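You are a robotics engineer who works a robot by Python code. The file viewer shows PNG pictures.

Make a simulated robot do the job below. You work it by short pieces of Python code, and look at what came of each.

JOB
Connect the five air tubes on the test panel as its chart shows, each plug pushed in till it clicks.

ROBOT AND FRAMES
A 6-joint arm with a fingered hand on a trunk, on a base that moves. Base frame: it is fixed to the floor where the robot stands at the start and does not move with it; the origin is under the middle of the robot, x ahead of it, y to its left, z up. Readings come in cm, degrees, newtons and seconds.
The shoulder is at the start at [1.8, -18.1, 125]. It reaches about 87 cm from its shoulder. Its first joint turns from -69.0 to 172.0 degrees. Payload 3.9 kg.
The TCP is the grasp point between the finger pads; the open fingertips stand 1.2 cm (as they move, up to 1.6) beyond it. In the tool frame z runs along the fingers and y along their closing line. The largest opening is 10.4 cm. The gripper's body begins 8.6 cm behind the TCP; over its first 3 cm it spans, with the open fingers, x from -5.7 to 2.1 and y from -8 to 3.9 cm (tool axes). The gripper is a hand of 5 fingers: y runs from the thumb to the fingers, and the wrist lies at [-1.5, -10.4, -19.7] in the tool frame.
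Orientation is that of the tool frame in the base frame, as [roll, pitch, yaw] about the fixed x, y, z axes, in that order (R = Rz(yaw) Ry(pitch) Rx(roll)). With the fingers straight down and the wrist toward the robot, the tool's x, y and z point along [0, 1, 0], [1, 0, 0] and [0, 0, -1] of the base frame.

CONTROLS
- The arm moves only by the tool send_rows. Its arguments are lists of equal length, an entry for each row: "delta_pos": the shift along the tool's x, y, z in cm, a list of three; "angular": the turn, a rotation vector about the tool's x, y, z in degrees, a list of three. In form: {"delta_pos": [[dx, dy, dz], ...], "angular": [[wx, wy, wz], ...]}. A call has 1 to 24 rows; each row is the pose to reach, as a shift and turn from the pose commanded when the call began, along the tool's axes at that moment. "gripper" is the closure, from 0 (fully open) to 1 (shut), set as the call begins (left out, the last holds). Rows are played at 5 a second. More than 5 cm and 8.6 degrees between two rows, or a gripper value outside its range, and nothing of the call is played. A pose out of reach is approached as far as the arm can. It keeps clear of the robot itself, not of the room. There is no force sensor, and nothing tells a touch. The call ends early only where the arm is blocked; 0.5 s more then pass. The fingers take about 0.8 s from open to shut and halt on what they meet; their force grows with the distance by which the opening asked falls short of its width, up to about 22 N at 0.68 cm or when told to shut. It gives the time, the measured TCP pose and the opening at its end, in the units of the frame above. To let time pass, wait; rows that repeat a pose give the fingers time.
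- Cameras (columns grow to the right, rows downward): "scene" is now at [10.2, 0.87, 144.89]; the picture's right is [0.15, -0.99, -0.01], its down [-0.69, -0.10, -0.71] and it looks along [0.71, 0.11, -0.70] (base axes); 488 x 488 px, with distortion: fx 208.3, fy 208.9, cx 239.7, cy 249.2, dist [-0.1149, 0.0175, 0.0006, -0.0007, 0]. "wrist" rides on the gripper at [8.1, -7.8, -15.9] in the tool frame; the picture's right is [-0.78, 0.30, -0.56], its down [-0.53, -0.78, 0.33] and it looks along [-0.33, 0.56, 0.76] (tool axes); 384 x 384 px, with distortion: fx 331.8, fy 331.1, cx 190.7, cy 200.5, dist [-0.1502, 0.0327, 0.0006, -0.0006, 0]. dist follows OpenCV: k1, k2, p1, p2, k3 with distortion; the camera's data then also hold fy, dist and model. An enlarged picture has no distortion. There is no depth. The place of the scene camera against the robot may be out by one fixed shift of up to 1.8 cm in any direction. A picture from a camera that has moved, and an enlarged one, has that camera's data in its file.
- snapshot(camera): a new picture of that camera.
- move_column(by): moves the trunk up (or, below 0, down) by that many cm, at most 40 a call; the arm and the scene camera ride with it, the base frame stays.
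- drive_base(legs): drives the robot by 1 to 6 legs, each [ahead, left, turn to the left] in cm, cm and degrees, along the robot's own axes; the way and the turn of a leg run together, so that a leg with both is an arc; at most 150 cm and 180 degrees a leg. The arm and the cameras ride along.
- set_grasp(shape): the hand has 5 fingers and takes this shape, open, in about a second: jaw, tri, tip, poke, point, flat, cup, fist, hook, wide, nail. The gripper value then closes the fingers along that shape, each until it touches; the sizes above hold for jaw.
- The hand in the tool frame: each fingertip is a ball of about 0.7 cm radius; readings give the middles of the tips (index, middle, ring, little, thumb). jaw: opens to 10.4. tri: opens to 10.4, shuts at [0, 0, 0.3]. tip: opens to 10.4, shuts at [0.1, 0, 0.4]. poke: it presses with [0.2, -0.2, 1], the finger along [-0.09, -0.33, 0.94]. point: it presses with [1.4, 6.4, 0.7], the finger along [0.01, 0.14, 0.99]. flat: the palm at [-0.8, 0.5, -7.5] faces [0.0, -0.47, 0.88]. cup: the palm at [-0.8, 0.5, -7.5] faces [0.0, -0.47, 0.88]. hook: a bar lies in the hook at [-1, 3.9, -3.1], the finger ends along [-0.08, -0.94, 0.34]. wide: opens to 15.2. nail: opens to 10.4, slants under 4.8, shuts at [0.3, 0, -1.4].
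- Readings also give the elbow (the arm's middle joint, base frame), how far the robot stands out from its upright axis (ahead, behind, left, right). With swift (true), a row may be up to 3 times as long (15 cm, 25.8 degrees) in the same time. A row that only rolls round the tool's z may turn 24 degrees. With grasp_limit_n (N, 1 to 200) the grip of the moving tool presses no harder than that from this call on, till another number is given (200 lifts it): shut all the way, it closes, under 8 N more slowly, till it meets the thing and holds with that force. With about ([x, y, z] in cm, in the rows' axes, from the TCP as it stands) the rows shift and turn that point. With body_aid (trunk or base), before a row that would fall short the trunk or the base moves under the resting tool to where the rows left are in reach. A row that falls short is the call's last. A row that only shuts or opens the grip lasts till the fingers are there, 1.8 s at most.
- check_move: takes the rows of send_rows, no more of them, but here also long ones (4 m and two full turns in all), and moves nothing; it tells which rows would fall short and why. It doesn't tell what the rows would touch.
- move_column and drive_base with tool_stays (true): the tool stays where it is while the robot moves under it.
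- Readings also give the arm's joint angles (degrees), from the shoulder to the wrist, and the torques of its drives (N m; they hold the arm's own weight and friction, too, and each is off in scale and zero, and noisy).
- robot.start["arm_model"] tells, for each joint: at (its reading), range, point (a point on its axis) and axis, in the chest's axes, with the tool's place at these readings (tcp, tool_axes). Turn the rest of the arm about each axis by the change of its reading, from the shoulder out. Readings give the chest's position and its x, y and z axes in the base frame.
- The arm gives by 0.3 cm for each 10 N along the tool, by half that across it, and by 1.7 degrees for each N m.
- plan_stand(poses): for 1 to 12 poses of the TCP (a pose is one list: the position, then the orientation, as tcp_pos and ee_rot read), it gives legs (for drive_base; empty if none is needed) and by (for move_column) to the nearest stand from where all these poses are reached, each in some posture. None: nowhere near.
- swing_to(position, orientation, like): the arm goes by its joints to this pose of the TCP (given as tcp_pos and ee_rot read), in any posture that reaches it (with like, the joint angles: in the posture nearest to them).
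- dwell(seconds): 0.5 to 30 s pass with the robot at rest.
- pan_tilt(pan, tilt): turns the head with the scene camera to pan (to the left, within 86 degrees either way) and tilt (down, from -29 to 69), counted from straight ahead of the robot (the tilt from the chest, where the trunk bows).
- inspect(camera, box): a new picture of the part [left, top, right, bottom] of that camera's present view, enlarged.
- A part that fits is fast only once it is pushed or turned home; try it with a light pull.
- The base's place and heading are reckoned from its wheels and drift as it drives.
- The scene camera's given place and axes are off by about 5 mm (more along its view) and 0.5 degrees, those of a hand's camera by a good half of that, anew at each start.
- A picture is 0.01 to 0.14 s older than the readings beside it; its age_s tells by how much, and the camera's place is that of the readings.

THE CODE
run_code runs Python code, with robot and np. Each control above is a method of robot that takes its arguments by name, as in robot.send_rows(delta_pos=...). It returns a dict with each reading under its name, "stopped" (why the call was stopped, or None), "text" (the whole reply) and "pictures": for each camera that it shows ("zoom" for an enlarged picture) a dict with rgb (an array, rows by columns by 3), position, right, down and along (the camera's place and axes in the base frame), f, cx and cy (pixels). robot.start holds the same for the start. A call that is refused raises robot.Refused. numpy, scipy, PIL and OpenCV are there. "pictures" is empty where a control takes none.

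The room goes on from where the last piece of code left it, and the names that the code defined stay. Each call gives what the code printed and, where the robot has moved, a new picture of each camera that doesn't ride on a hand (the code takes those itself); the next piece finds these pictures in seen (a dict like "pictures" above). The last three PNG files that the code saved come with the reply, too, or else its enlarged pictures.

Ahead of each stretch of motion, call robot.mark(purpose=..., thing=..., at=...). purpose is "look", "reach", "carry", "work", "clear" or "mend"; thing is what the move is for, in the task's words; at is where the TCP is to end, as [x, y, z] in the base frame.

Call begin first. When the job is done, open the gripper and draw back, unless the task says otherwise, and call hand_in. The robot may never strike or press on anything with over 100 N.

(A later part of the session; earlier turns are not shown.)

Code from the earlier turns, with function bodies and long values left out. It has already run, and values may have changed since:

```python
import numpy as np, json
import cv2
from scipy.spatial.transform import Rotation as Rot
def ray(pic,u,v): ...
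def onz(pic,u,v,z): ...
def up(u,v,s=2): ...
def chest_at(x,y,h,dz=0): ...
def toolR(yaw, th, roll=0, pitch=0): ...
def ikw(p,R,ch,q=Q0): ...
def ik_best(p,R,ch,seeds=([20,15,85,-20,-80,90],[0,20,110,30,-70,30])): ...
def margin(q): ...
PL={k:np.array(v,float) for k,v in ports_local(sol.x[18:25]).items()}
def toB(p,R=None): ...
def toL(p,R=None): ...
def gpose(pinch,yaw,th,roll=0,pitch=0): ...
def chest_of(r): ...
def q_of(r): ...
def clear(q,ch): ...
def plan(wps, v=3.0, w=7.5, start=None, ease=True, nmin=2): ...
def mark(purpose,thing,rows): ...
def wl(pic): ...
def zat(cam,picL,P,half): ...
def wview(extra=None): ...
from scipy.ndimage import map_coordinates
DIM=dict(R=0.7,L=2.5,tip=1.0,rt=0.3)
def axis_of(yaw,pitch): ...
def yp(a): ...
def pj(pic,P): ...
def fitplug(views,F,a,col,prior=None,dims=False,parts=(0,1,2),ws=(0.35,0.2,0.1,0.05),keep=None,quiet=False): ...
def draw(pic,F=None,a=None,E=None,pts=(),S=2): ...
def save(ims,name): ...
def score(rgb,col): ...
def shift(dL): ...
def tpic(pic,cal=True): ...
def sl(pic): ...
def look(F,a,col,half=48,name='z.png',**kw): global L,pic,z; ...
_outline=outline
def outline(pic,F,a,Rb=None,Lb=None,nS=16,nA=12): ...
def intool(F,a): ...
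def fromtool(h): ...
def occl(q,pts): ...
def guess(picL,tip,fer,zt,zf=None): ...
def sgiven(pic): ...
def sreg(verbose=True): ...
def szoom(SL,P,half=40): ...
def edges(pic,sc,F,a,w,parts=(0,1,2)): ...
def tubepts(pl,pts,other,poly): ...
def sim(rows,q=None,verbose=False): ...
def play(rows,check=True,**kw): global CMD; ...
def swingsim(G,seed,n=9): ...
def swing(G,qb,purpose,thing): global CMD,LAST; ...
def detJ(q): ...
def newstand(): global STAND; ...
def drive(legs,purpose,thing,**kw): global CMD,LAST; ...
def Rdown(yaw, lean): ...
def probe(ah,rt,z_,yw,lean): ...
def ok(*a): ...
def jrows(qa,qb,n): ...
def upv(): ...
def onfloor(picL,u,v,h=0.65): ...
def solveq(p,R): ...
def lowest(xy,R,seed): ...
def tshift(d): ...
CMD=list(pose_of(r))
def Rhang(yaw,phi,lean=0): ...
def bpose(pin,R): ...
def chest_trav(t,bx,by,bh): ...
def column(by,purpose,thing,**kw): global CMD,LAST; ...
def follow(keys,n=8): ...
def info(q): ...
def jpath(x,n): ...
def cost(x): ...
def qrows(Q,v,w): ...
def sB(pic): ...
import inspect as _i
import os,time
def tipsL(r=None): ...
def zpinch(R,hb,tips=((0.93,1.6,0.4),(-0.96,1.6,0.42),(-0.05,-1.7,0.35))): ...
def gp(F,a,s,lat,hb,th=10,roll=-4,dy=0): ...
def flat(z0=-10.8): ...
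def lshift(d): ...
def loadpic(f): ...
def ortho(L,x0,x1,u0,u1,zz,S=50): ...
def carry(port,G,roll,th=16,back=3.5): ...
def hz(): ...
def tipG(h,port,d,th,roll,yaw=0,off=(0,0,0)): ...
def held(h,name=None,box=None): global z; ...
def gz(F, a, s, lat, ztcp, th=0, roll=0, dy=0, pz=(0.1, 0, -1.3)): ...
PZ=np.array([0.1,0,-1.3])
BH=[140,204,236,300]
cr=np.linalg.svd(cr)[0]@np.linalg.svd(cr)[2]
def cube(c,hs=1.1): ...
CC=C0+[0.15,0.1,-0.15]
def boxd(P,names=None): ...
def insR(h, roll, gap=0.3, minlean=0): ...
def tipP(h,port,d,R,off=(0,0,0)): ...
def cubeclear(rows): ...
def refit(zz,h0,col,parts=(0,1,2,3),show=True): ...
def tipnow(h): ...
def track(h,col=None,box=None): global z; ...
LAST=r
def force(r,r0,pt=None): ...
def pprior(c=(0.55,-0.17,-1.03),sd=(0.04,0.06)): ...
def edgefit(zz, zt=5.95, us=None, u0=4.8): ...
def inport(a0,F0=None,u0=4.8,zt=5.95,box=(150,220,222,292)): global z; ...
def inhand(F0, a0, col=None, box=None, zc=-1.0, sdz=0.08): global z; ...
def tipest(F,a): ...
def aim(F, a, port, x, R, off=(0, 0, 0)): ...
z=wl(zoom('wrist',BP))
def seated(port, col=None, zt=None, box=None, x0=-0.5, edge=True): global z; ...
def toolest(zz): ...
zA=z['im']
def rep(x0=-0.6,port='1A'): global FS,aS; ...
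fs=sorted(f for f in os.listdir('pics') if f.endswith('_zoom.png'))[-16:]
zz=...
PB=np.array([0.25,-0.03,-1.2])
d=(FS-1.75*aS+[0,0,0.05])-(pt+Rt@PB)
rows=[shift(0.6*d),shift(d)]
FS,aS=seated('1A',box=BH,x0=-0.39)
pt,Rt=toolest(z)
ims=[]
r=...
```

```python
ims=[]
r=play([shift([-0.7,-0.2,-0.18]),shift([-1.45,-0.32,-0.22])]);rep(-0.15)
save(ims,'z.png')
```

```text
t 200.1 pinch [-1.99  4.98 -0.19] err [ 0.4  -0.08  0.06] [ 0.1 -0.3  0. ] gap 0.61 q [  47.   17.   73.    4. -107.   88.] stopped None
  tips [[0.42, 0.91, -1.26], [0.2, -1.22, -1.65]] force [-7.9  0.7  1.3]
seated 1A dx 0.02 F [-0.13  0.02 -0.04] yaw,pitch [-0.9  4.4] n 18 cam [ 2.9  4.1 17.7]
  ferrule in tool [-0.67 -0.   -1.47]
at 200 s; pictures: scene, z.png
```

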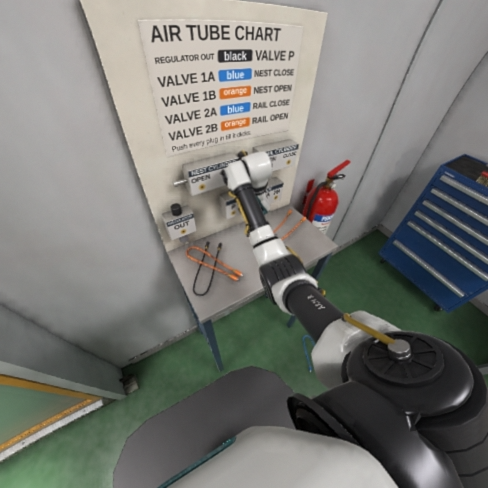

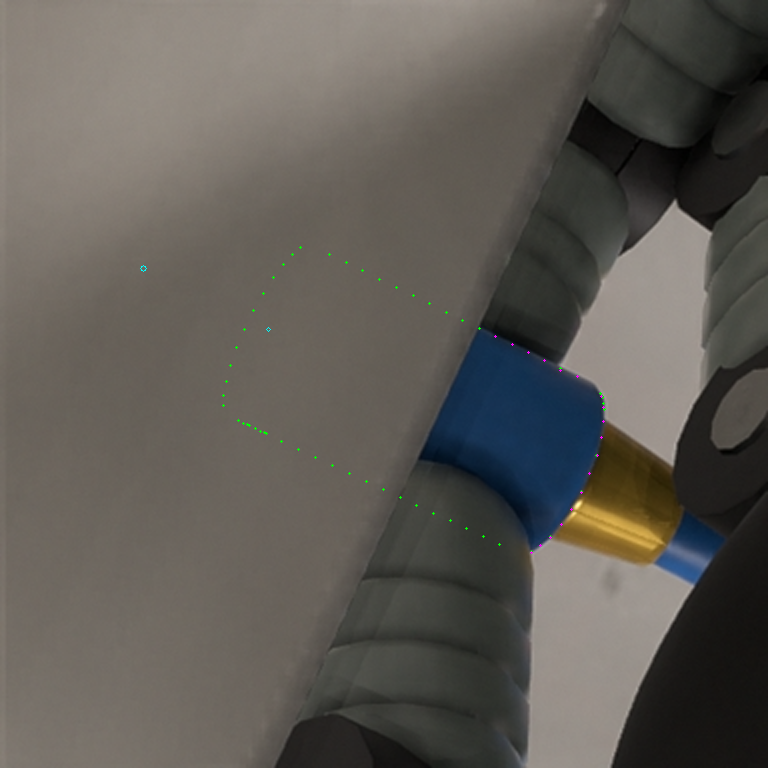

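```python
rows=[shift([0.4,0,0]),shift([0.4,0,0.05]),shift([0,0,0.5]),shift([-1.3,0,1.3]),shift([-2.9,0,1.9]),shift([-3.4,0,2.0])];print(cubeclear(rows))
mark('clear','blue air tube plug in VALVE 1A',rows);r=play(rows,gripper=0.72)
FS,aS=seated('1A',x0=-0.15);zA=z['im']
zz=wl(zat('wrist',wl(robot.snapshot(camera='wrist')['pictures']['wrist']),PL['1A']+[-0.6,0,0],32))
save([zA,draw(zz,pts=[PL['1A']])],'z.png')
```

```text
(0.5001647454654057, 'panel')
rows 6 clear (-0.1, 'cam', 'panel') margin 1 err 0.01 maxdq 5 q2max 20 q [  42.   20.   85.    9. -114.   90.] NOT OK
Traceback (most recent call last):
  File "code156", line 2, in <module>
    mark('clear','blue air tube plug in VALVE 1A',rows);r=play(rows,gripper=0.72)
                                                          ~~~~^^^^^^^^^^^^^^^^^^^
  File "code49", line 17, in play
    if not sim.ok: raise RuntimeError('plan not ok')
                   ^^^^^^^^^^^^^^^^^^^^^^^^^^^^^^^^^
RuntimeError: plan not ok
at 200 s; pictures: none, as the robot has not moved
```

```python
def lean(R,deg): return Rot.from_euler('y',-deg,degrees=True).as_matrix()@R
def lpose(d,deg=0,roll=0):
    p,R=toL(*CMD);R2=Rot.from_euler('x',roll,degrees=True).as_matrix()@lean(R,deg);return p+R@PZ+np.array(d,float)-R2@PZ,R2
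rows=[shift([0.4,0,0]),shift([0.4,0,0.05])];rows+=plan([lpose([0.1,0,0.6],1),lpose([-1.6,0,2.0],6)],v=1.2,start=rows[-1]);print(cubeclear(rows))
mark('clear','blue air tube plug in VALVE 1A',rows);r=play(rows,gripper=0.72)
FS,aS=seated('1A',x0=-0.15);zA=z['im']
zz=wl(zat('wrist',wl(robot.snapshot(camera='wrist')['pictures']['wrist']),PL['1A']+[-0.6,0,0],32))
save([zA,draw(zz,pts=[PL['1A']])],'z.png')
```

```text
(0.5001647454654057, 'panel')
rows 6 clear (-0.1, 'cam', 'panel') margin 7 err 0.02 maxdq 5 q2max 20 q [  40.   20.   86.   10. -108.   92.] OK
t 202.1 pinch [-3.95  4.73  1.83] err [ 0.03 -0.34  0.08] [-0.   0.3  0.1] gap 2.94 q [  41.   20.   86.    8. -109.   91.] stopped None
seated 1A dx 0.00 F [-0.22 -0.1  -0.04] yaw,pitch [0.6 1.1] n 44 cam [-1.   3.9 20.3]
at 202 s; pictures: scene, z.png
```

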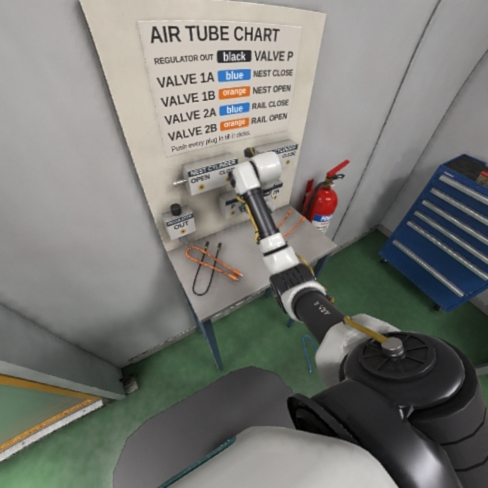

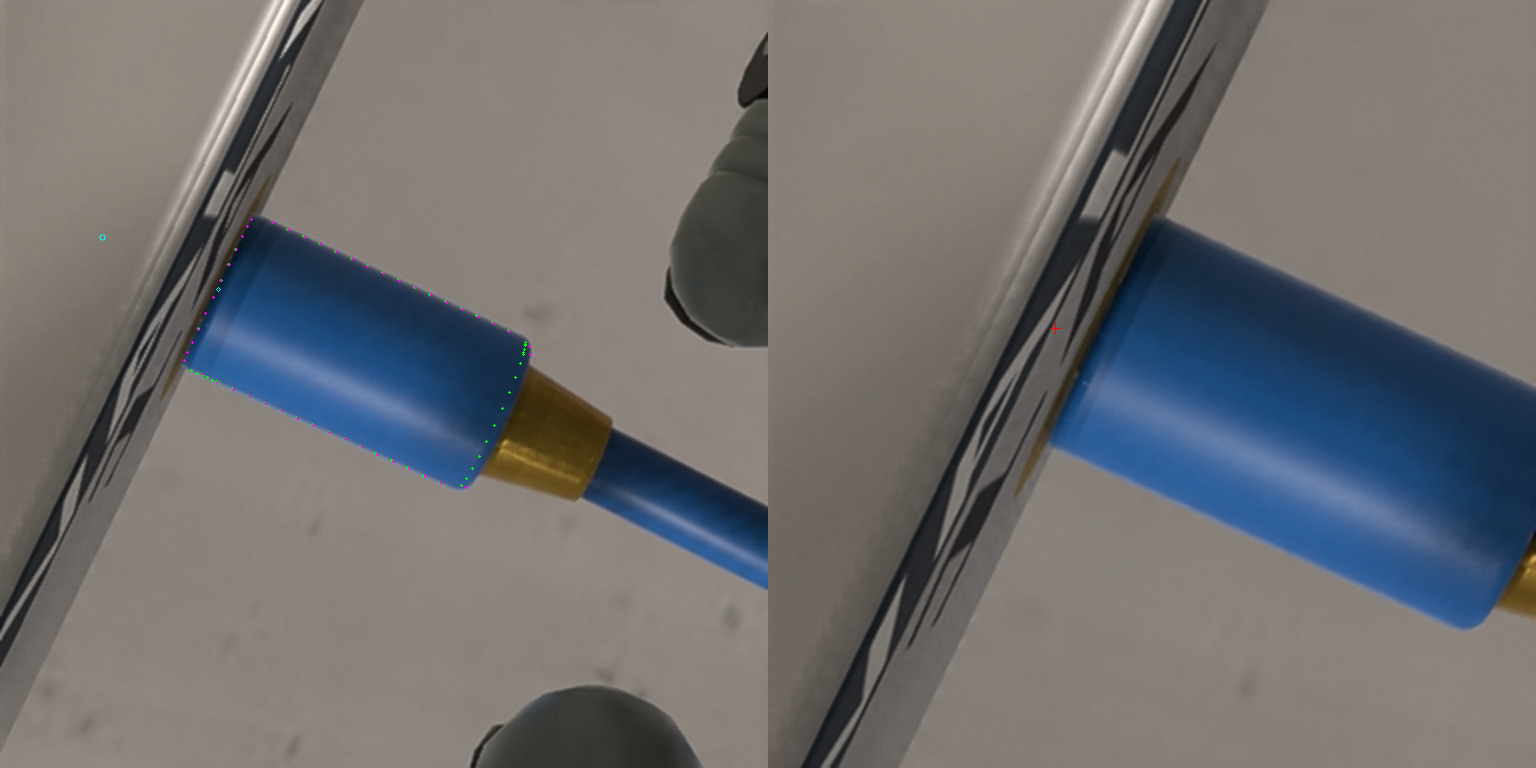

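```python
g=np.linspace(-1,1,5)
CUBS=np.array([CC+1.1*(i*cr[0]+j*cr[1]+k*cr[2]) for i in g for j in g for k in g if max(abs(i),abs(j),abs(k))==1])
ST_=np.array([CC+np.array([-t,0,0])+o for t in np.arange(1,8,1.) for o in ([0,.55,0],[0,-.55,0],[0,0,.55],[0,0,-.55])]);CAMP=np.vstack([CUBS,ST_])
def cubeclear(rows): return min(boxd(toL(p,R)[0]+CAMP@toL(p,R)[1].T) for p,R in rows)
def leanR(F,a,roll,m):
    R0=toolR(0,0,roll);v=R0@a;ax=np.cross(v,[1,0,0]);R0=Rot.from_rotvec(ax/max(np.linalg.norm(ax),1e-9)*np.arccos(min(1,v[0]))).as_matrix()@R0
    c=R0@(CC-F);ax=np.cross(c,[-1,0,0]);ax/=np.linalg.norm(ax);return Rot.from_rotvec(ax*np.radians(m)).as_matrix()@R0
def minlean(F,a,port,roll,x=0,gap=0.4):
    for m in np.arange(0,35,0.5):
        R=leanR(F,a,roll,m)
        if boxd(PL[port]+[x,0,0]+(CAMP-F)@R.T)[0]>gap: return m,R
    return 99,R
Ft=np.array([2.0,-0.25,-0.8]);at=np.array([0.996,-0.08,0.02]);ch=chest_of(LAST)
for k in ['2B','2A','1B','P','REG','NO','NC','RO','RC']:
    out=[]
    for roll in range(-60,81,4):
        m,R=minlean(Ft,at,k,roll)
        if m<20:
            q,er=ik_best(*toB(PL[k]-R@Ft,R),ch,seeds=([45,18,75,5,-105,88],));out.append('%d:%.0f%s'%(roll,m,'' if er<0.1 and margin(q)>3 else '*'))
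    print(k,' '.join(out))
pic=robot.snapshot(camera='wrist')['pictures']['wrist'];SL=sreg();save([draw(wl(pic)),draw(szoom(SL,[-10,5,-10],70))],'z.png')
```

```text
2B -36:12 -32:12 -28:12 -24:12 -20:20 56:12* 60:12* 64:12* 68:12* 72:12* 76:12* 80:10*
2A -60:12 -56:12 -52:16 -36:12 72:14* 76:12* 80:12*
1B -60:12 -56:12 -52:12 -48:12 -44:12 -40:12 -36:12 12:12 16:13 20:12
P 40:18
REG -60:0* -56:0* -52:0* -48:0* -44:0* -40:0* -36:0* -32:0* -28:0* -24:0* -20:0* -16:0* -12:0* -8:0* -4:8* 0:12* 4:12* 8:12 12:12 16:12 20:12 24:12 28:12 32:12
NO -60:0 -56:0 -52:1 -48:4 -44:8 -40:12 -36:12 -32:12 -28:12 -24:12 -20:12 -16:12 -12:12 -8:12 -4:12 0:12* 4:12* 8:12* 12:12* 16:12* 20:12* 24:12* 28:12* 32:12* 36:12* 40:12* 44:12* 48:12* 52:12* 56:12* 60:12* 64:12* 68:12* 72:12* 76:12* 80:12*
NC -60:12 -56:12 -52:12 -48:12 -44:12 -40:12 -36:12 -32:12 -28:12 -24:12 -20:12 -16:12 -12:12 -8:12 -4:12 0:12 4:12* 8:12* 12:12* 16:12* 20:12* 24:12* 28:12* 32:12* 36:12* 40:12* 44:12* 48:12* 52:12* 56:12* 60:12* 64:12* 68:12* 72:12* 76:12* 80:12*
RO -40:12 -36:12 -32:12 -28:12 -24:12 -20:12 -16:12 -12:12 -8:12 -4:12 0:12 4:12 8:12 12:12 16:12 20:12 24:12 28:12 32:12 36:12 40:12 44:12 48:12 52:12* 56:12* 60:12* 64:12* 68:12* 72:12* 76:12* 80:12*
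RC -56:12 -52:12 -48:12 -44:12 -40:12 -36:12 -32:12 -28:12 -24:12 -20:12 -16:12 -12:12 -8:12 -4:12 0:12 4:12 8:12 12:12 16:12 20:12 24:12* 28:12* 32:12* 36:12* 40:12* 44:12* 48:12* 52:12* 56:12* 60:12* 64:10* 68:8* 72:2* 76:0* 80:0*
scene reg ['2B', 'NO', 'P', 'RC', 'REG'] [0.05 0.16 0.14] [0.11 0.05 0.13] rms 0.65
at 202 s; pictures: z.png
```

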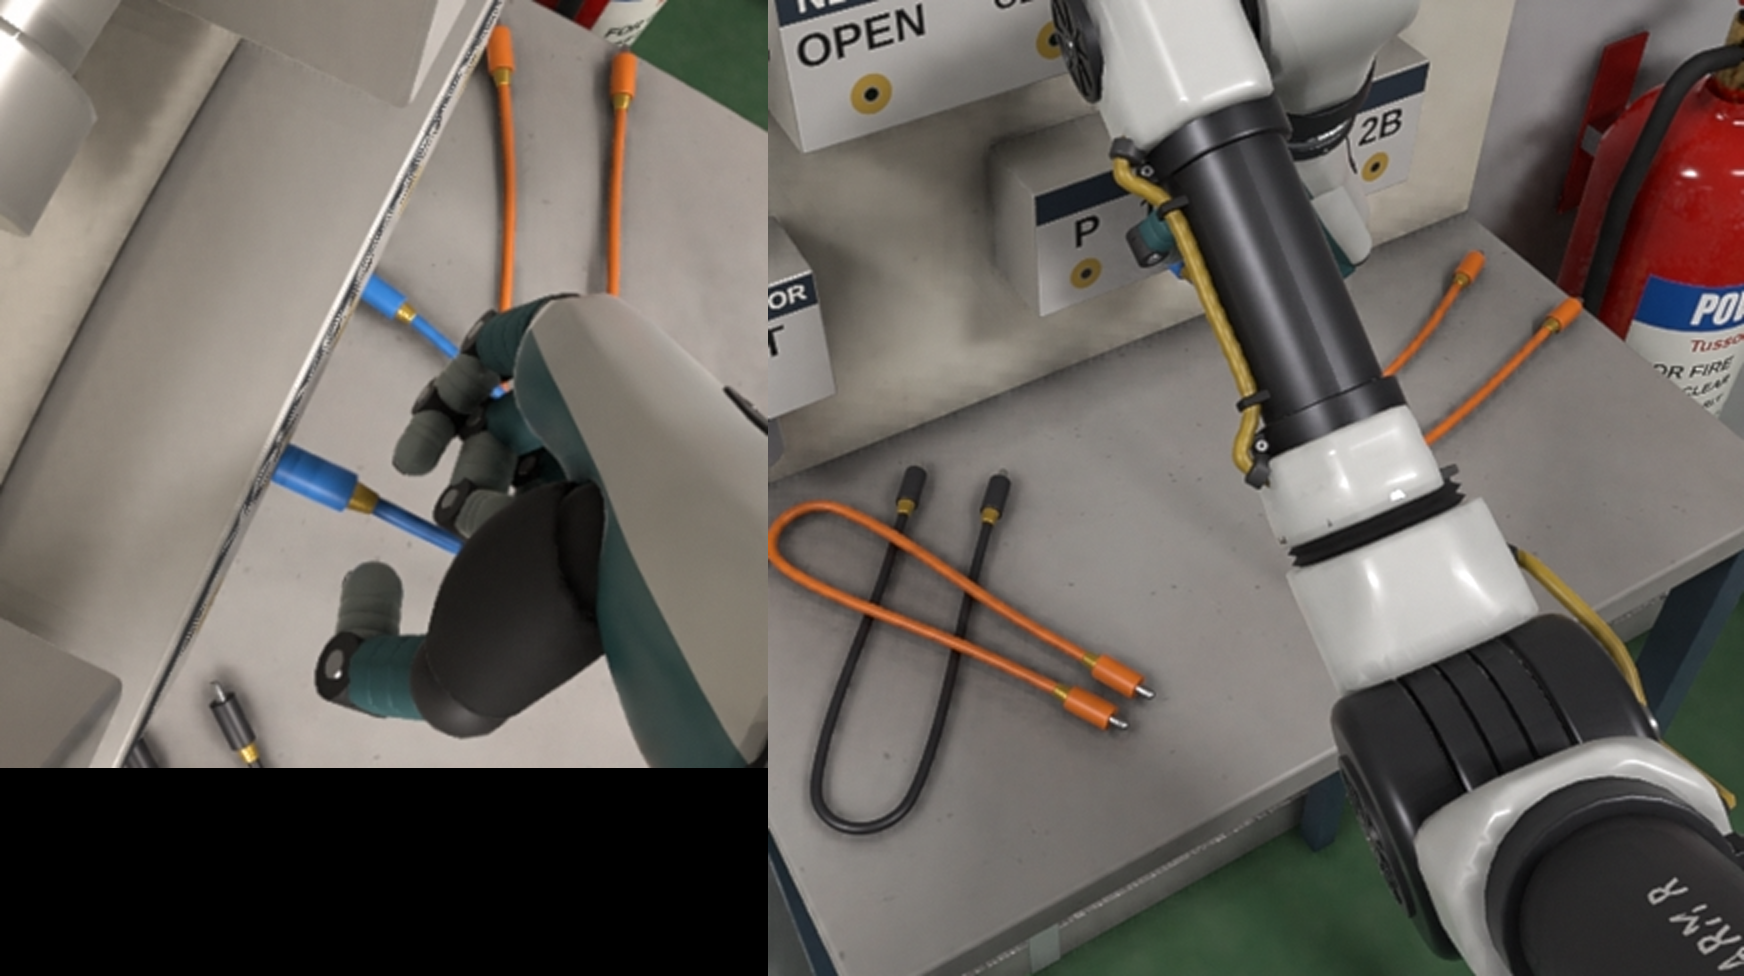

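```python
Lw=wl(pic)
zz=wl(zat('wrist',Lw,PL['1A']+[-1.3,0,0],40))
D0=dict(DIM)
F_,a_=fitplug([zz],PL['1A']+[-0.22,-0.1,0],np.array([1.,0,0]),'b',prior=lambda F,a:np.r_[(F[2]-0)/0.02,a[2]/0.003],dims=True,parts=(0,1,2,3),ws=(0.15,0.08,0.04));print(DIM,D0);DIM.update(D0)
zA=draw(zz,F_,a_,fitplug.E[0])
sw=szoom(SL,[-10,5,-10],70)
O2,a2=guess(sw,(1576-768,300),(1553-768,325),-10.8);O1,a1=guess(sw,(1475-768,255),(1460-768,282),-10.8)
O2w,a2w=guess(Lw,(625,52),(622,100),-10.8);print(O2,yp(a2),O2w,yp(a2w))
zs=szoom(SL,O2-1.2*a2,14);zw=wl(zat('wrist',Lw,O2w-1.2*a2w,32))
O2,a2=fitplug([zs,zw],O2w,a2w,'o',prior=flat(),ws=(0.5,0.3,0.15,0.08),parts=(0,1,2,3))
save([zA,draw(zs,O2,a2,fitplug.E[0],S=1.2),draw(zw,O2,a2,fitplug.E[1],S=1.2)],'z.png')
```

```text
fit F [-0.23  4.7   0.  ] yaw,pitch [0.7 0.1] [0.641 2.38 ] sd [0.   0.   0.02 0.12 0.17 0.   0.  ] n [56] rms 0.53
{'R': np.float64(0.6408345059746511), 'L': np.float64(2.3795272559105682), 'tip': 0.97, 'rt': 0.3} {'R': np.float64(0.6416287851511643), 'L': np.float64(2.3167000425316995), 'tip': 0.97, 'rt': 0.3}
[ -6.503 -22.361 -10.8  ] [-69.464  -0.   ] [ -6.903 -22.481 -10.8  ] [-73.022  -0.   ]
fit F [ -6.94 -22.02 -10.55] yaw,pitch [-74.   -1.5] [] sd [0.   0.01 0.01 0.23 0.44] n [37, 50] rms 1.13
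at 202 s; pictures: z.png
```

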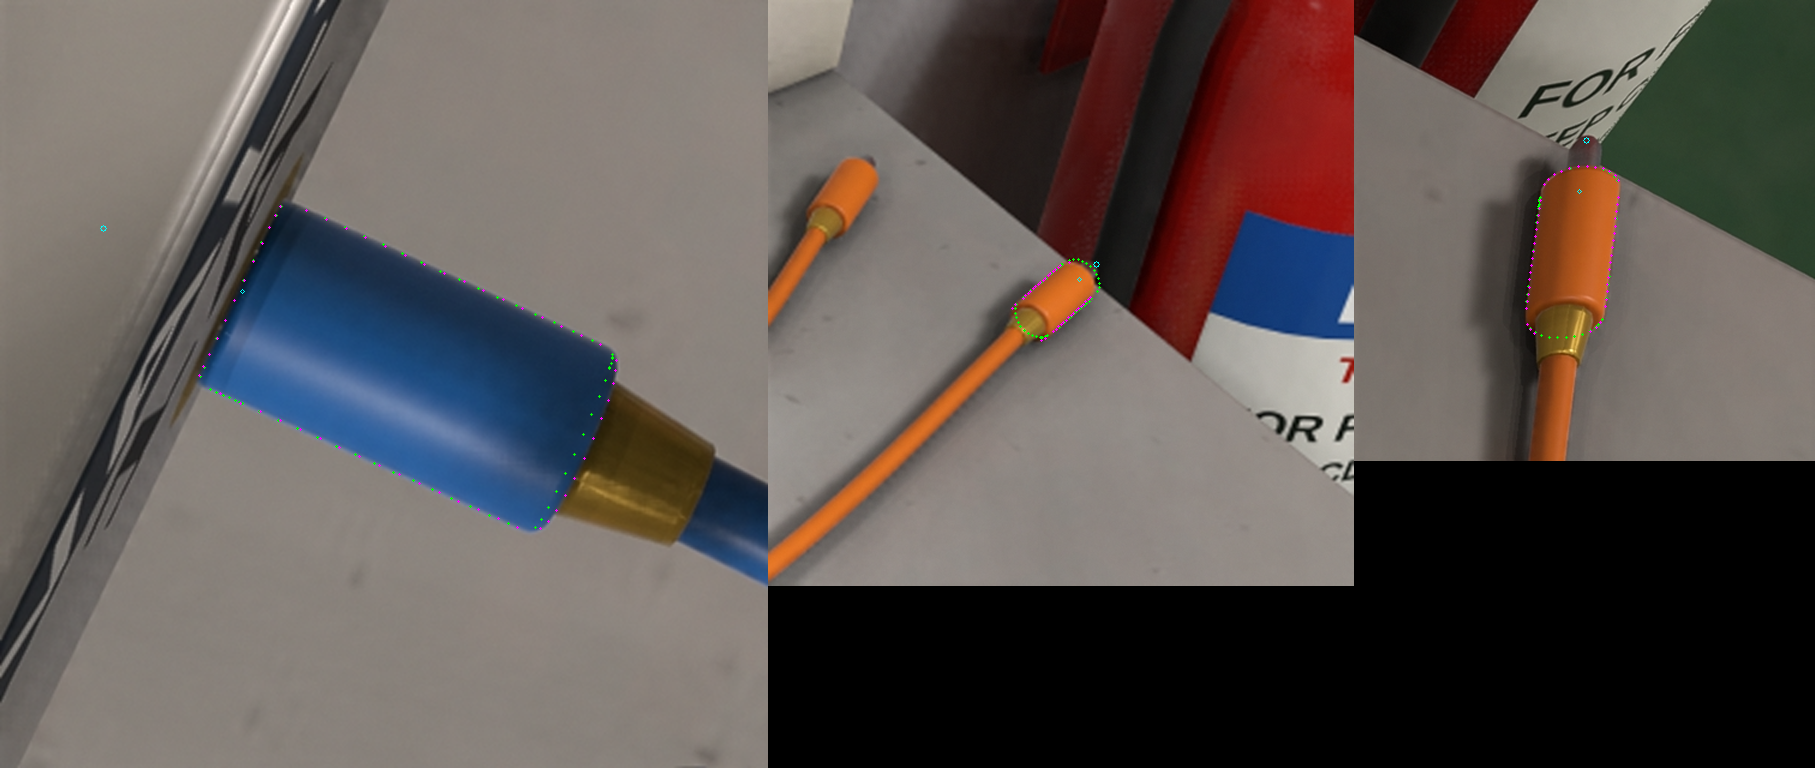

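```python
DIM.update(R=0.642,L=2.40,fil=0.075)
def outline(pic,F,a,Rb=None,Lb=None,nS=16,nA=12):
    Rb=Rb or DIM['R'];Lb=Lb or DIM['L'];r_=DIM['fil']
    v=pic['position']-F;va=v@a;vr=v-va*a;d=np.linalg.norm(vr);e1=vr/d;e2=np.cross(a,e1);ph=np.arccos(min(0.99,Rb/d))
    s=np.linspace(-0.15,-Lb+0.15,nS);O=[F+np.outer(s,a)+Rb*(np.cos(ph)*e1+sg*np.sin(ph)*e2) for sg in (1,-1)]
    for s0,sg in ((-r_,1),(-Lb+r_,-1)):
        far=(va-s0)*sg>0;t=np.linspace(ph+0.3,2*np.pi-ph-0.3,nA) if far else np.linspace(-ph+0.3,ph-0.3,nA)
        P_=F+s0*a+(Rb-r_)*(np.outer(np.cos(t),e1)+np.outer(np.sin(t),e2));T_=np.outer(-np.sin(t),e1)+np.outer(np.cos(t),e2)
        n=np.cross(T_,pic['position']-P_);n/=np.linalg.norm(n,axis=1)[:,None];n*=np.sign((n@a)*sg)[:,None];O.append(P_+r_*n)
    return O
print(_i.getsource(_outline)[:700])
for f in ['638_zoom.png','652_zoom.png','662_zoom.png','642_zoom.png']:
    zz=wl(loadpic(f));dx=edgefit(zz);zz['position']=zz['position']+[dx,0,0]
    U=pj(zz,np.array([[0,3.8,5.95],[0,5.8,5.95]]));n_=np.array([U[1,1]-U[0,1],U[0,0]-U[1,0]]);n_/=np.linalg.norm(n_);keep=lambda vi,q:(q[2]-U[0])@n_>4
    P_=PL['1A'];pr=lambda F,a:np.r_[((F+0.7*a)-P_)[1:]/[0.15,0.08],a[1:]/0.15]
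    F_,a_=fitplug([zz],P_+[-0.45,0,0],np.array([1.,0,0.05]),'b',prior=pr,parts=(0,1,2,3),ws=(0.4,0.2,0.08,0.04),keep=keep,quiet=True)
    F_,a_=fitplug([zz],F_,a_,'b',parts=(0,1,2,3),ws=(0.05,0.04),keep=keep)
for f,F0 in [('553_zoom.png',[1.86,-0.1,-1.1]),('558_zoom.png',[1.86,-0.1,-1.1]),('550_zoom.png',[1.86,-0.05,-1.15]),('567_zoom.png',[1.9,-0.3,-1.08])]:
    F_,a_=fitplug([tpic(loadpic(f))],np.array(F0),np.array([1,-0.1 if f[:3]=='567' else 0,0.]),'b',parts=(0,1,2,3),ws=(0.2,0.1,0.05,0.04))
O2=np.array([-6.92,-22.3,-10.8]);a2=axis_of(-73,0)
Gp=gz(O2,a2,2.1,0,0.62,roll=-1.5);Gh=(Gp[0]+[0,0,2.2],Gp[1])
wp=[gpose([-9,1,4],-8,18,18),gpose([-11,-11,1],-45,8,6),(Gp[0]+[-0.5,1,6],Gp[1]),Gh]
rows=plan(wp,v=3.5,w=7.5);qh=sim(rows);print(cubeclear(rows),cubeclear([toB(*Gp)]))
m,R2=minlean(Ft,at,'2B',-28);G2=(PL['2B']+[-1.6,0,0]-R2@Ft,R2)
rows2=plan([Gh,gpose([-9,-17,-5.5],-45,6,-8),gpose([-8,-10.5,-1],-5,11,-25),G2],v=1.6,w=5.5,start=toB(*Gp));sim(rows2,q=qh);print(cubeclear(rows2))
```

```text
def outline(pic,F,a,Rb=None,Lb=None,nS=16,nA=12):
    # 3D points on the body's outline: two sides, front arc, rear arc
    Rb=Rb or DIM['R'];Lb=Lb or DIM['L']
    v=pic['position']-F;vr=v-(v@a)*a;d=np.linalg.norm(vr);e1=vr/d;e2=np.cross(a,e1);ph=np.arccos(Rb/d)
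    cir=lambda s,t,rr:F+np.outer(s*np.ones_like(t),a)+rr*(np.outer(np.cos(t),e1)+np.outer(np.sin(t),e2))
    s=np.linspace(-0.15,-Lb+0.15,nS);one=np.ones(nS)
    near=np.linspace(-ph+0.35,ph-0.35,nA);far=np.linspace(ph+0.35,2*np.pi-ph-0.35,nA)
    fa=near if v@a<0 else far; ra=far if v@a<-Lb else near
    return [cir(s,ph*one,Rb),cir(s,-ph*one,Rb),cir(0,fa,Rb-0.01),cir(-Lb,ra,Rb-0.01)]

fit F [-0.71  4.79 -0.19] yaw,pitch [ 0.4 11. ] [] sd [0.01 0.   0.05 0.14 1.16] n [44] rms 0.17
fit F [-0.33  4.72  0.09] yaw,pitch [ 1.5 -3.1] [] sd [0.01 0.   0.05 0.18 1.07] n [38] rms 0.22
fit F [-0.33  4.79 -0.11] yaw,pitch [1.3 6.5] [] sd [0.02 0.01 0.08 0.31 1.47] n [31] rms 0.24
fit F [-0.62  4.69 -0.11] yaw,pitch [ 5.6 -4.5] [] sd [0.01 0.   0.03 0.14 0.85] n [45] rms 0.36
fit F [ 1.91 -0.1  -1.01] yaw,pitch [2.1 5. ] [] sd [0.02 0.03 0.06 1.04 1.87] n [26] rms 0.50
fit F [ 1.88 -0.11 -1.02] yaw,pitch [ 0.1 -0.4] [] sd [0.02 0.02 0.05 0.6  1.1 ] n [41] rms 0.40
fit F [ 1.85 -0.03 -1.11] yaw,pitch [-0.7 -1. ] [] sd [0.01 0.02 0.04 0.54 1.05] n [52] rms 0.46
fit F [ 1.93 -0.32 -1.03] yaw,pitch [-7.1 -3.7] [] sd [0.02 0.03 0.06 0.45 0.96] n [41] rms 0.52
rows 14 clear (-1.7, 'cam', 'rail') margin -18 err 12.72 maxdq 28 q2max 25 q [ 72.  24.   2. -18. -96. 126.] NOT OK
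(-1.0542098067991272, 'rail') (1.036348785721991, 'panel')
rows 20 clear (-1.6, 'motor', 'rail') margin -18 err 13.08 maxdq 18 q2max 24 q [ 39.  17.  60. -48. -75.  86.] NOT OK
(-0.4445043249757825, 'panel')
at 202 s; pictures: none, as the robot has not moved
```

```python
wp=[gpose([-8.5,3.0,3.2],8,18,22),gpose([-13,-5,4],45,10,8),gpose([-14,-11,1],75,4,0)]
rows=plan(wp,v=3.2,w=7.5);sim(rows);print(cubeclear(rows))
if sim.ok and cubeclear(rows)[0]>0.5:
    mark('reach','orange air tube',rows);r=play(rows)
    pic=wview();SL=sreg();sw=szoom(SL,[-12,-2,-8],55);save([draw(wl(pic)),draw(sw)],'z.png')
```

```text
rows 13 clear (2.1, 'cam', 'nest') margin 3 err 0.01 maxdq 9 q2max 68 q [  6.  68.  96.  59. -61.  23.] OK
(2.8708730073594277, 'nest')
rows 13 clear (2.1, 'cam', 'nest') margin 3 err 0.01 maxdq 9 q2max 68 q [  6.  68.  96.  59. -61.  23.] OK
t 205.1 pinch [-14.23 -11.06   1.05] err [-0.23 -0.06  0.05] [-0.1  0.2 -0.2] gap 2.94 q [  6.  69.  97.  58. -61.  25.] stopped None
ports seen ['1B', '2A', '2B']
scene reg ['1B', '2A', '2B', 'NC', 'NO', 'P', 'RC', 'REG', 'RO'] [0.09 0.16 0.17] [0.08 0.07 0.11] rms 0.56
at 205 s; pictures: scene, z.png
```

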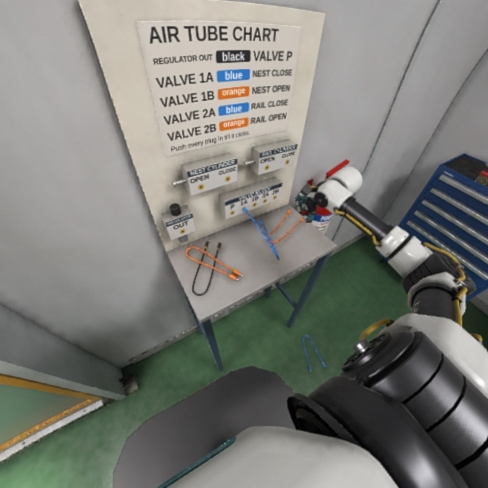

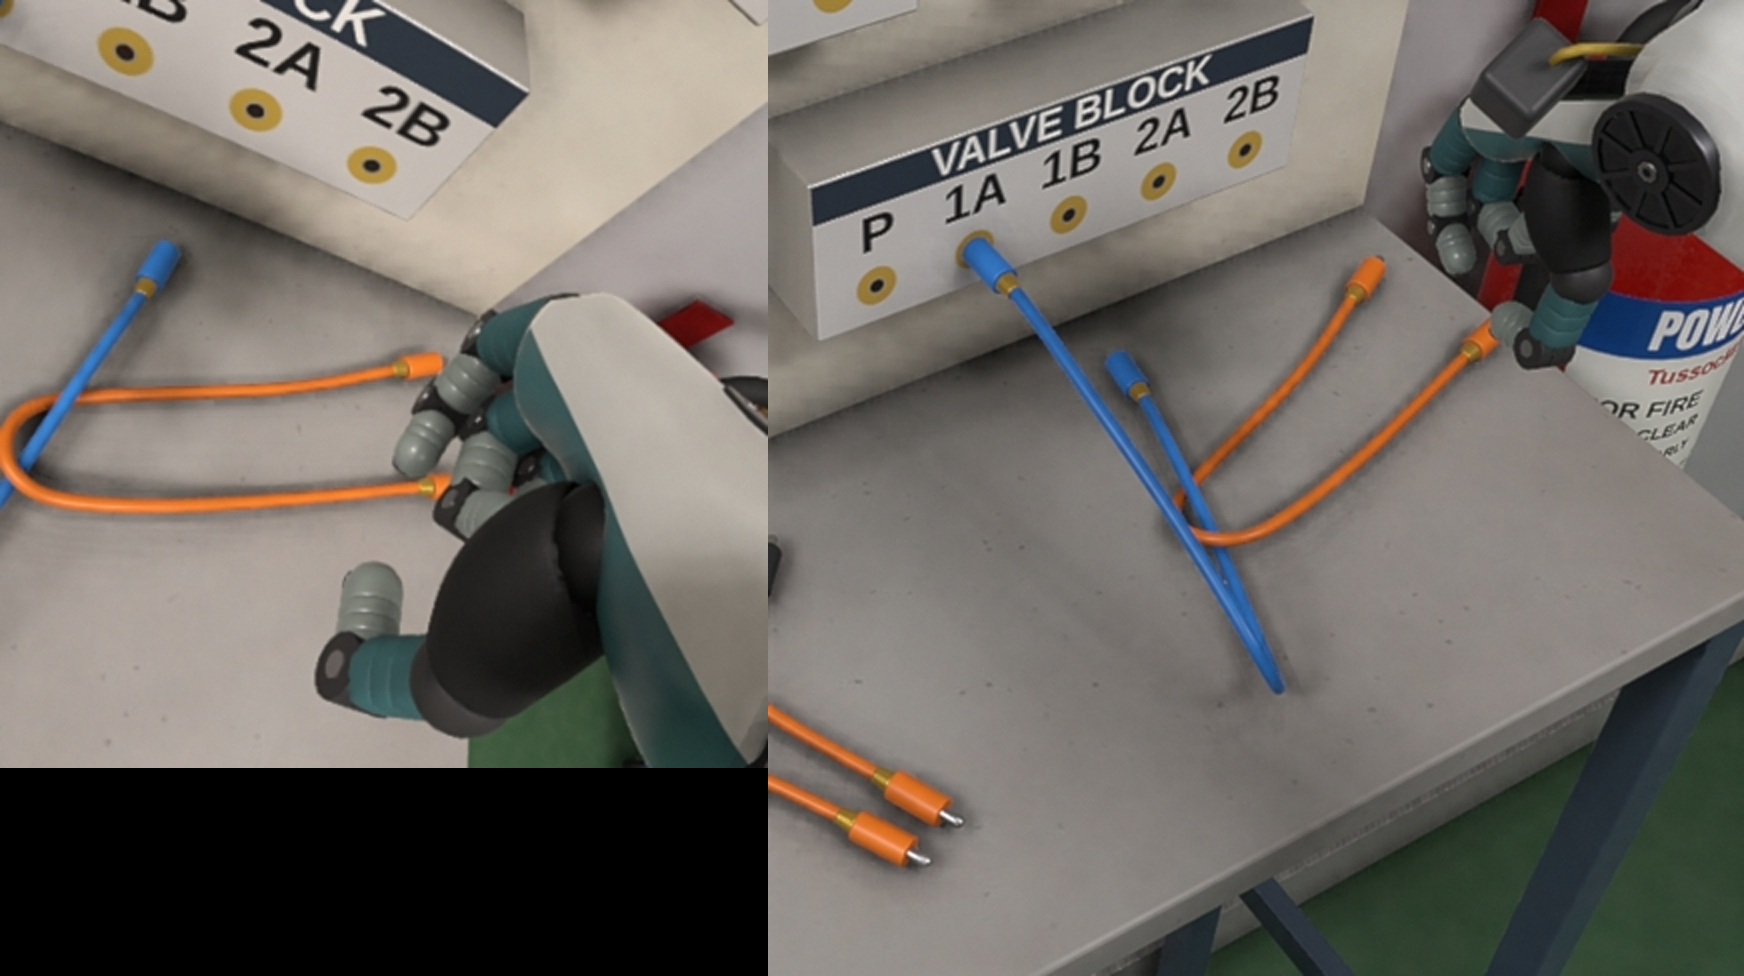

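```python
Lw=wl(pic)
zs=szoom(SL,O2-1.2*a2,14)
PN=np.array([0.3,0,-1.3])
def npose(F,a,s,h,rev=False,lat=0,th=0,roll=-1.5,dy=0): return gz(F,a,s,lat,h,th=th,roll=roll,dy=dy+(180 if rev else 0),pz=PN)
Gp=npose(O2,a2,1.4,0.6,rev=True)
for st in [(10.34,57.72,-4.9),(10,48,-4.9),(10,42,-4.9),(6,46,-4.9)]:
    ch=chest_at(*st);q=q_of(LAST);print(st)
    for nm,G in [('now',toL(*CMD)),('hov',(Gp[0]+[0,0,5],Gp[1])),('pick',Gp),('up',gpose([-12,-18,5],130,0,0)),('top',gpose([-13,-12,26],170,0,0)),('dn',gpose([-12,-11,8],205,0,0)),('put',gpose([-11,-11,-10.6],215,0,0))]:
        q,er=ikw(*toB(*G),ch,q);print('  ',nm,q.round(0),round(er,2),clear(q,ch))
    for nm,G in [('fwd',gpose([-11,-11,-10.6],35,0,0)),('2B',(PL['2B']-R2@Ft,R2)),('2A',gpose(PL['2A']+[-2,0,0],0,15,-8)),('RO',gpose(PL['RO']+[-2,0,0],0,12,0)),('RC',gpose(PL['RC']+[-2,0,0],0,12,0))]:
        q,er=ik_best(*toB(*G),ch);print('  ',nm,q.round(0),round(er,2),clear(q,ch))
zx=szoom(SL,[-3,-28,-6],28);save([draw(zx,pts=[np.array([x,-27,zz_]) for x in (-9,-4,1) for zz_ in (-11,-7,-3)]),draw(Lw,pts=[np.array([x,-27,zz_]) for x in (-9,-4,1) for zz_ in (-11,-7,-3)])],'z.png')
```

```text
(10.34, 57.72, -4.9)
   now [  7.  68.  96.  59. -61.  23.] 0.0 (np.float64(9.8), 'knuckle', 'valve')
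   hov [ 61.  44.  25.  55. -76. -66.] 7.04 (np.float64(5.3), 'knuckle', 'valve')
   pick [ 56.  42.  25.  58. -72. -69.] 8.87 (np.float64(4.9), 'pip', 'table')
   up [ 86.  46.   7.  40. -93. -88.] 2.67 (np.float64(8.3), 'little', 'rail')
   top [ 115.   36.    2.   18. -109. -114.] 8.95 (np.float64(10.8), 'little', 'panel')
   dn [  93.   32.    2.   15. -108. -153.] 8.65 (np.float64(6.0), 'flange', 'rail')
   put [  74.   28.    2.   16. -105. -170.] 9.18 (np.float64(2.7), 'motor', 'rail')
   fwd [ 22.  33.  76.   4. -74.  49.] 0.0 (np.float64(4.5), 'pip', 'table')
   2B [ 43.  17.  54. -50. -73.  88.] 0.01 (np.float64(-0.5), 'cam', 'nest')
   2A [ 43.  16.  65. -30. -85.  82.] 0.0 (np.float64(-0.9), 'cam', 'nest')
   RO [  61.   17.   65.  -25. -103.   70.] 0.0 (np.float64(-0.4), 'cam', 'panel')
   RC [ 67.  25.  50. -20. -92.  67.] 0.01 (np.float64(-0.4), 'cam', 'panel')
(10, 48, -4.9)
   now [  5.  61. 112.  46. -71.  36.] 0.0 (np.float64(9.8), 'knuckle', 'valve')
   hov [ 39.  45.  58.  60. -73. -41.] 0.01 (np.float64(1.3), 'little', 'ext')
   pick [ 40.  42.  49.  59. -67. -48.] 0.0 (np.float64(0.3), 'palm', 'ext')
   up [ 39.  55.  74.  77. -93. -47.] 0.0 (np.float64(8.3), 'little', 'rail')
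   top [  91.   38.   46.   57. -115.  -75.] 13.03 (np.float64(5.3), 'little', 'panel')
   dn [  91.   29.    4.   25. -115. -136.] 3.94 (np.float64(3.4), 'flange', 'rail')
   put [  74.   24.    2.   22. -106. -156.] 3.38 (np.float64(0.5), 'motor', 'rail')
   fwd [ 19.  22.  89.  -7. -83.  52.] 0.0 (np.float64(4.5), 'pip', 'table')
   2B [ 39.   6.  63. -58. -81.  87.] 0.02 (np.float64(-0.5), 'cam', 'nest')
   2A [ 40.   4.  72. -40. -91.  83.] 0.0 (np.float64(-0.9), 'cam', 'nest')
   RO [  58.    6.   73.  -35. -110.   71.] 0.0 (np.float64(-0.4), 'cam', 'panel')
   RC [  60.   17.   67.  -25. -104.   70.] 0.0 (np.float64(-0.4), 'cam', 'panel')
(10, 42, -4.9)
   now [  9.  48. 119.  35. -83.  36.] 0.0 (np.float64(9.8), 'knuckle', 'valve')
   hov [ 28.  44.  77.  58. -72. -27.] 0.0 (np.float64(1.3), 'little', 'ext')
   pick [ 27.  41.  71.  57. -67. -33.] 0.01 (np.float64(0.3), 'palm', 'ext')
   up [ 29.  57.  90.  80. -88. -35.] 0.0 (np.float64(8.3), 'little', 'rail')
   top [  78.   39.   70.   80. -115.  -51.] 12.8 (np.float64(6.3), 'little', 'panel')
   dn [  64.   31.   60.   62. -115. -101.] 14.46 (np.float64(-1.0), 'little', 'rail')
   put [  61.   21.   27.   33. -115. -140.] 0.8 (np.float64(-0.3), 'wrist', 'rail')
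   fwd [ 18.  13.  94. -16. -87.  51.] 0.0 (np.float64(4.5), 'pip', 'table')
   2B [ 37.  -1.  66. -64. -84.  87.] 0.0 (np.float64(-0.5), 'cam', 'nest')
   2A [ 39.  -3.  74. -48. -94.  84.] 0.0 (np.float64(-0.9), 'cam', 'nest')
   RO [  57.   -2.   76.  -42. -113.   72.] 0.0 (np.float64(-0.4), 'cam', 'panel')
   RC [  58.   10.   73.  -31. -109.   70.] 0.0 (np.float64(-0.4), 'cam', 'panel')
(6, 46, -4.9)
   now [ 19.  43. 106.  35. -84.  25.] 0.0 (np.float64(9.8), 'knuckle', 'valve')
   hov [ 47.  38.  50.  52. -72. -43.] 0.0 (np.float64(1.3), 'little', 'ext')
   pick [ 50.  36.  38.  52. -66. -51.] 0.0 (np.float64(0.3), 'palm', 'ext')
   up [ 47.  46.  68.  66. -96. -49.] 0.0 (np.float64(8.3), 'little', 'rail')
   top [  98.   32.   31.   44. -115.  -83.] 8.81 (np.float64(7.2), 'little', 'panel')
   dn [  80.   26.   25.   33. -115. -128.] 2.47 (np.float64(3.7), 'flange', 'rail')
   put [  63.   21.   25.   28. -115. -148.] 5.79 (np.float64(2.0), 'motor', 'rail')
   fwd [ 26.  16.  81. -13. -81.  50.] 0.0 (np.float64(4.5), 'pip', 'table')
   2B [ 46.   3.  50. -62. -79.  92.] 0.0 (np.float64(-0.5), 'cam', 'nest')
   2A [ 47.   1.  60. -43. -88.  87.] 0.0 (np.float64(-0.9), 'cam', 'nest')
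   RO [  63.    3.   61.  -37. -105.   76.] 0.0 (np.float64(-0.4), 'cam', 'panel')
   RC [ 66.  12.  55. -29. -99.  73.] 0.0 (np.float64(-0.4), 'cam', 'panel')
at 205 s; pictures: z.png
```

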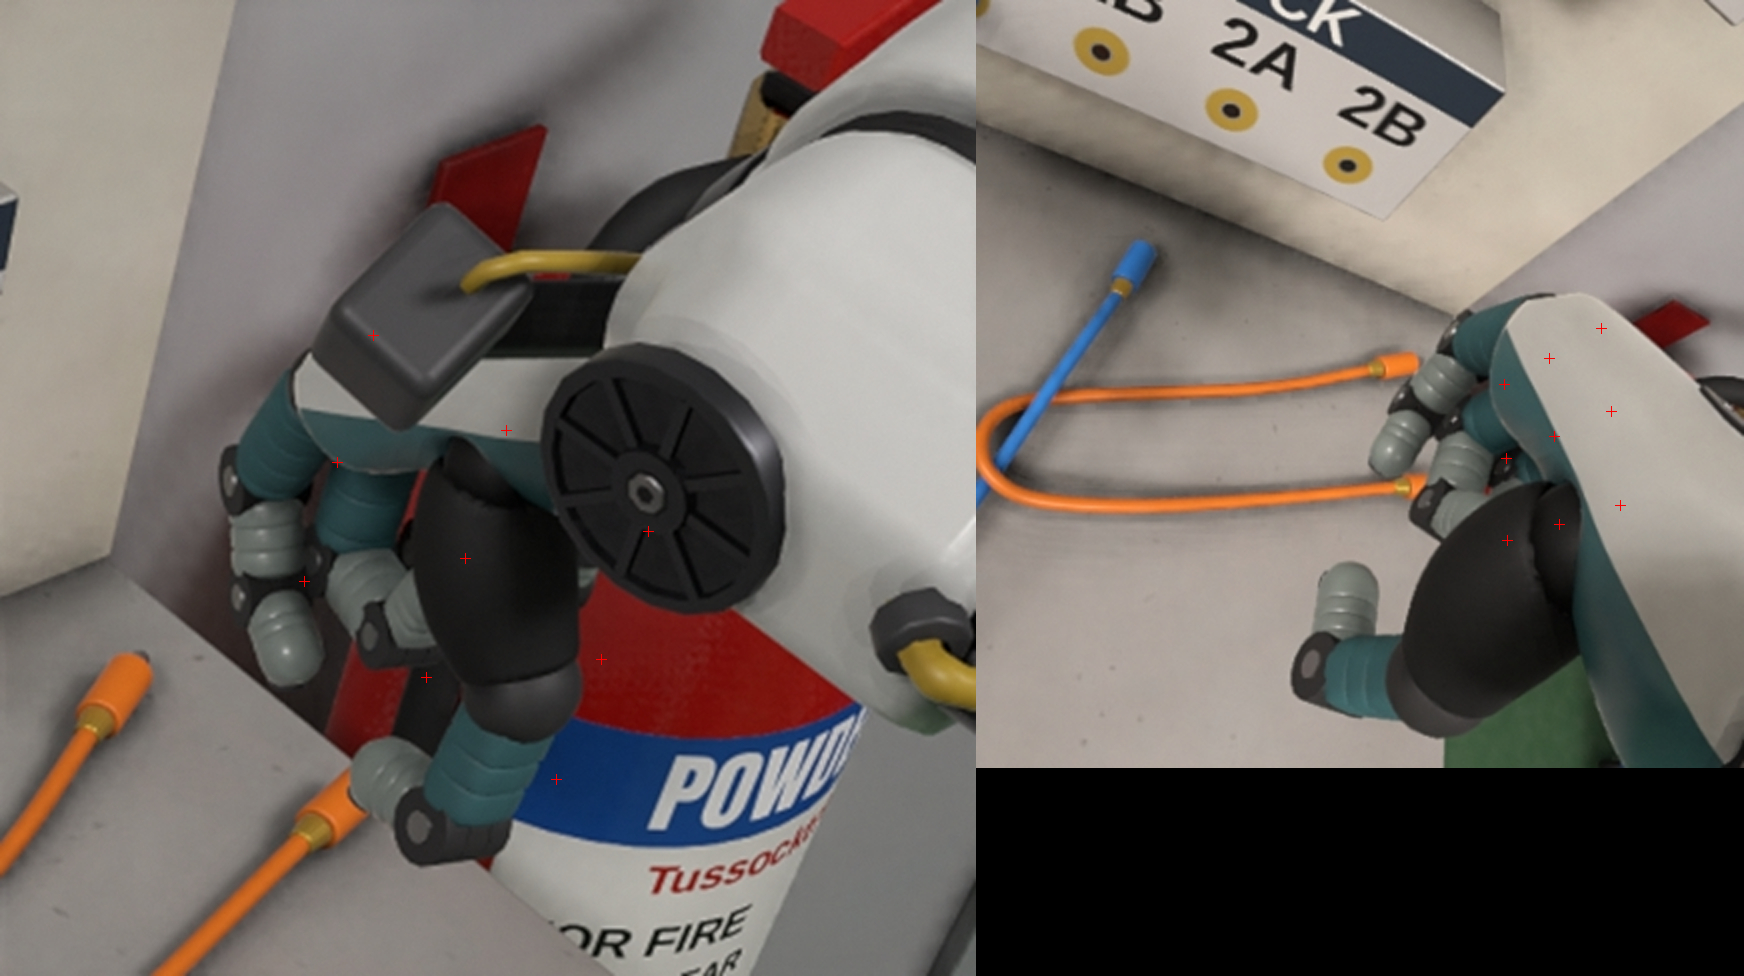

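```python
def centre(zz,col,pts,w=7):
    # refine points (picture px) onto the middle of a tube of that colour
    sc=score(zz['rgb'],col);pts=np.array(pts,float);t=np.r_[0,np.cumsum(np.linalg.norm(np.diff(pts,axis=0),axis=1))]
    from scipy.interpolate import make_interp_spline
    sp=make_interp_spline(t,pts,k=min(3,len(pts)-1));tt=np.arange(0,t[-1],4.);P_=sp(tt);T_=sp(tt,1);T_/=np.linalg.norm(T_,axis=1)[:,None];out=[]
    ss=np.arange(-w,w+.01,0.25)
    for p,tn in zip(P_,T_):
        n=np.array([tn[1],-tn[0]]);V=p+np.outer(ss,n);v=map_coordinates(sc,[V[:,1],V[:,0]],order=1,mode='nearest');v=np.maximum(0,v-(v.min()+v.max())/2)
        out.append(p+n*((ss*v).sum()/max(v.sum(),1e-6)))
    return np.array(out)
def tube3d(pa,ca,pb,cb):
    # pair each ray of view a with the nearest point along view b's curve
    da=np.array([ray(pa,*c) if np.ndim(ray(pa,*c))==1 else ray(pa,*c)[1] for c in ca]);db=np.array([ray(pb,*c) if np.ndim(ray(pb,*c))==1 else ray(pb,*c)[1] for c in cb])
    A_,B_=pa['position'],pb['position'];out=[]
    for d in da:
        n=np.cross(d,B_-A_);s=db@n;k=np.where(s[:-1]*s[1:]<=0)[0]
        if len(k)==0: continue
        k=k[0];f=s[k]/(s[k]-s[k+1]);e=db[k]*(1-f)+db[k+1]*f;t=np.linalg.lstsq(np.c_[d,-e],B_-A_,rcond=None)[0];out.append(A_+t[0]*d)
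    return np.array(out)
cw=centre(Lw,'o',[up(*p) for p in [(12,470),(50,498),(120,503),(250,501),(340,495),(415,489)]],6)
cs=centre(sw,'o',[up(p[0]-768,p[1]) for p in [(1195,535),(1230,539),(1275,522),(1330,482),(1400,415),(1463,360)]],6)
T3=tube3d(Lw,cw,sw,cs);print(T3[::4].round(2))
print(np.array([onz(Lw,*c,-11.1) for c in cw[::5]]).round(2))
```

```text
[[-12.14  -0.81  -9.84]
 [-12.78  -1.92  -9.53]
 [-12.85  -3.02  -9.4 ]
 [-12.7   -4.18  -9.37]
 [-12.45  -5.39  -9.41]
 [-12.13  -6.63  -9.48]
 [-11.77  -7.89  -9.54]
 [-11.34  -9.21  -9.68]
 [-10.89 -10.59  -9.77]
 [-10.43 -12.02  -9.78]
 [ -9.91 -13.54  -9.82]
 [ -9.39 -15.11  -9.8 ]
 [ -8.84 -16.77  -9.76]]
[[-11.79  -0.75 -11.1 ]
 [-12.42  -2.19 -11.1 ]
 [-12.34  -3.68 -11.1 ]
 [-12.06  -5.28 -11.1 ]
 [-11.67  -6.9  -11.1 ]
 [-11.21  -8.57 -11.1 ]
 [-10.68 -10.3  -11.1 ]
 [-10.09 -12.13 -11.1 ]
 [ -9.45 -14.09 -11.1 ]
 [ -8.75 -16.18 -11.1 ]
 [ -7.99 -18.43 -11.1 ]]
at 205 s; pictures: none, as the robot has not moved
```

```python
PZ=PN.copy()
for st in [(10.34,57.72,-4.9),(10,50,-4.9),(10,44,-4.9)]:
    ch=chest_at(*st);q=q_of(LAST);print(st)
    for nm,G in [('now',toL(*CMD)),('hov',gpose([-10.7,-11.2,-6],108,0,0)),('pick',gpose([-10.7,-11.2,-10.5],108,0,0)),('up',gpose([-11,-12,3],110,0,0)),('top',gpose([-12,-12,20],115,0,-10)),('top2',gpose([-16,-10,18],140,10,-10)),('dn',gpose([-19,-12,2],155,0,0)),('put',gpose([-21,-15,-10.3],158,0,0))]:
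        q,er=ikw(*toB(*G),ch,q);print('  ',nm,q.round(0),round(er,2),clear(q,ch))
```

```text
(10.34, 57.72, -4.9)
   now [  7.  68.  96.  59. -61.  23.] 0.0 (np.float64(9.8), 'knuckle', 'valve')
   hov [ 30.  50.  67.  65. -72. -37.] 0.01 (np.float64(6.8), 'knuckle', 'valve')
   pick [ 30.  46.  61.  64. -69. -42.] 0.01 (np.float64(4.6), 'pip', 'table')
   up [ 36.  55.  72.  68. -82. -34.] 0.01 (np.float64(7.3), 'little', 'valve')
   top [ 53.  62.  73.  79. -94. -32.] 0.0 (np.float64(8.4), 'little', 'rail')
   top2 [  70.   54.   49.   78. -115.  -56.] 2.46 (np.float64(8.9), 'little', 'rail')
   dn [  42.   57.   59.   82. -108.  -80.] 0.0 (np.float64(13.1), 'little', 'valve')
   put [  45.   50.   36.   70. -102. -105.] 2.15 (np.float64(5.2), 'pip', 'table')
(10, 50, -4.9)
   now [  4.  64. 109.  49. -67.  35.] 0.01 (np.float64(9.8), 'knuckle', 'valve')
   hov [ 19.  48.  87.  61. -71. -21.] 0.0 (np.float64(6.8), 'knuckle', 'valve')
   pick [ 19.  44.  82.  58. -67. -26.] 0.0 (np.float64(4.6), 'pip', 'table')
   up [ 25.  56.  91.  68. -79. -18.] 0.0 (np.float64(7.3), 'little', 'valve')
   top [ 39.  68.  94.  86. -84. -16.] 0.01 (np.float64(8.4), 'little', 'rail')
   top2 [  48.   61.   79.  101. -106.  -36.] 0.0 (np.float64(10.2), 'little', 'rail')
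   dn [ 24.  63.  84.  96. -95. -64.] 0.0 (np.float64(13.1), 'little', 'valve')
   put [ 21.  55.  68.  87. -93. -84.] 0.0 (np.float64(4.8), 'pip', 'table')
(10, 44, -4.9)
   now [  7.  53. 117.  39. -79.  37.] 0.0 (np.float64(9.8), 'knuckle', 'valve')
   hov [ 15.  44.  98.  53. -73. -13.] 0.0 (np.float64(6.8), 'knuckle', 'valve')
   pick [ 14.  40.  93.  51. -69. -17.] 0.0 (np.float64(4.6), 'pip', 'table')
   up [ 21.  53. 103.  63. -80.  -8.] 0.0 (np.float64(7.3), 'little', 'valve')
   top [ 34.  69. 106.  85. -80.  -5.] 0.02 (np.float64(8.4), 'little', 'rail')
   top2 [ 40.  65.  94. 106. -97. -27.] 0.01 (np.float64(10.2), 'little', 'rail')
   dn [ 16.  66.  98.  99. -86. -54.] 0.0 (np.float64(13.1), 'little', 'valve')
   put [ 10.  57.  85.  92. -84. -72.] 0.0 (np.float64(4.8), 'pip', 'table')
at 205 s; pictures: none, as the robot has not moved
```

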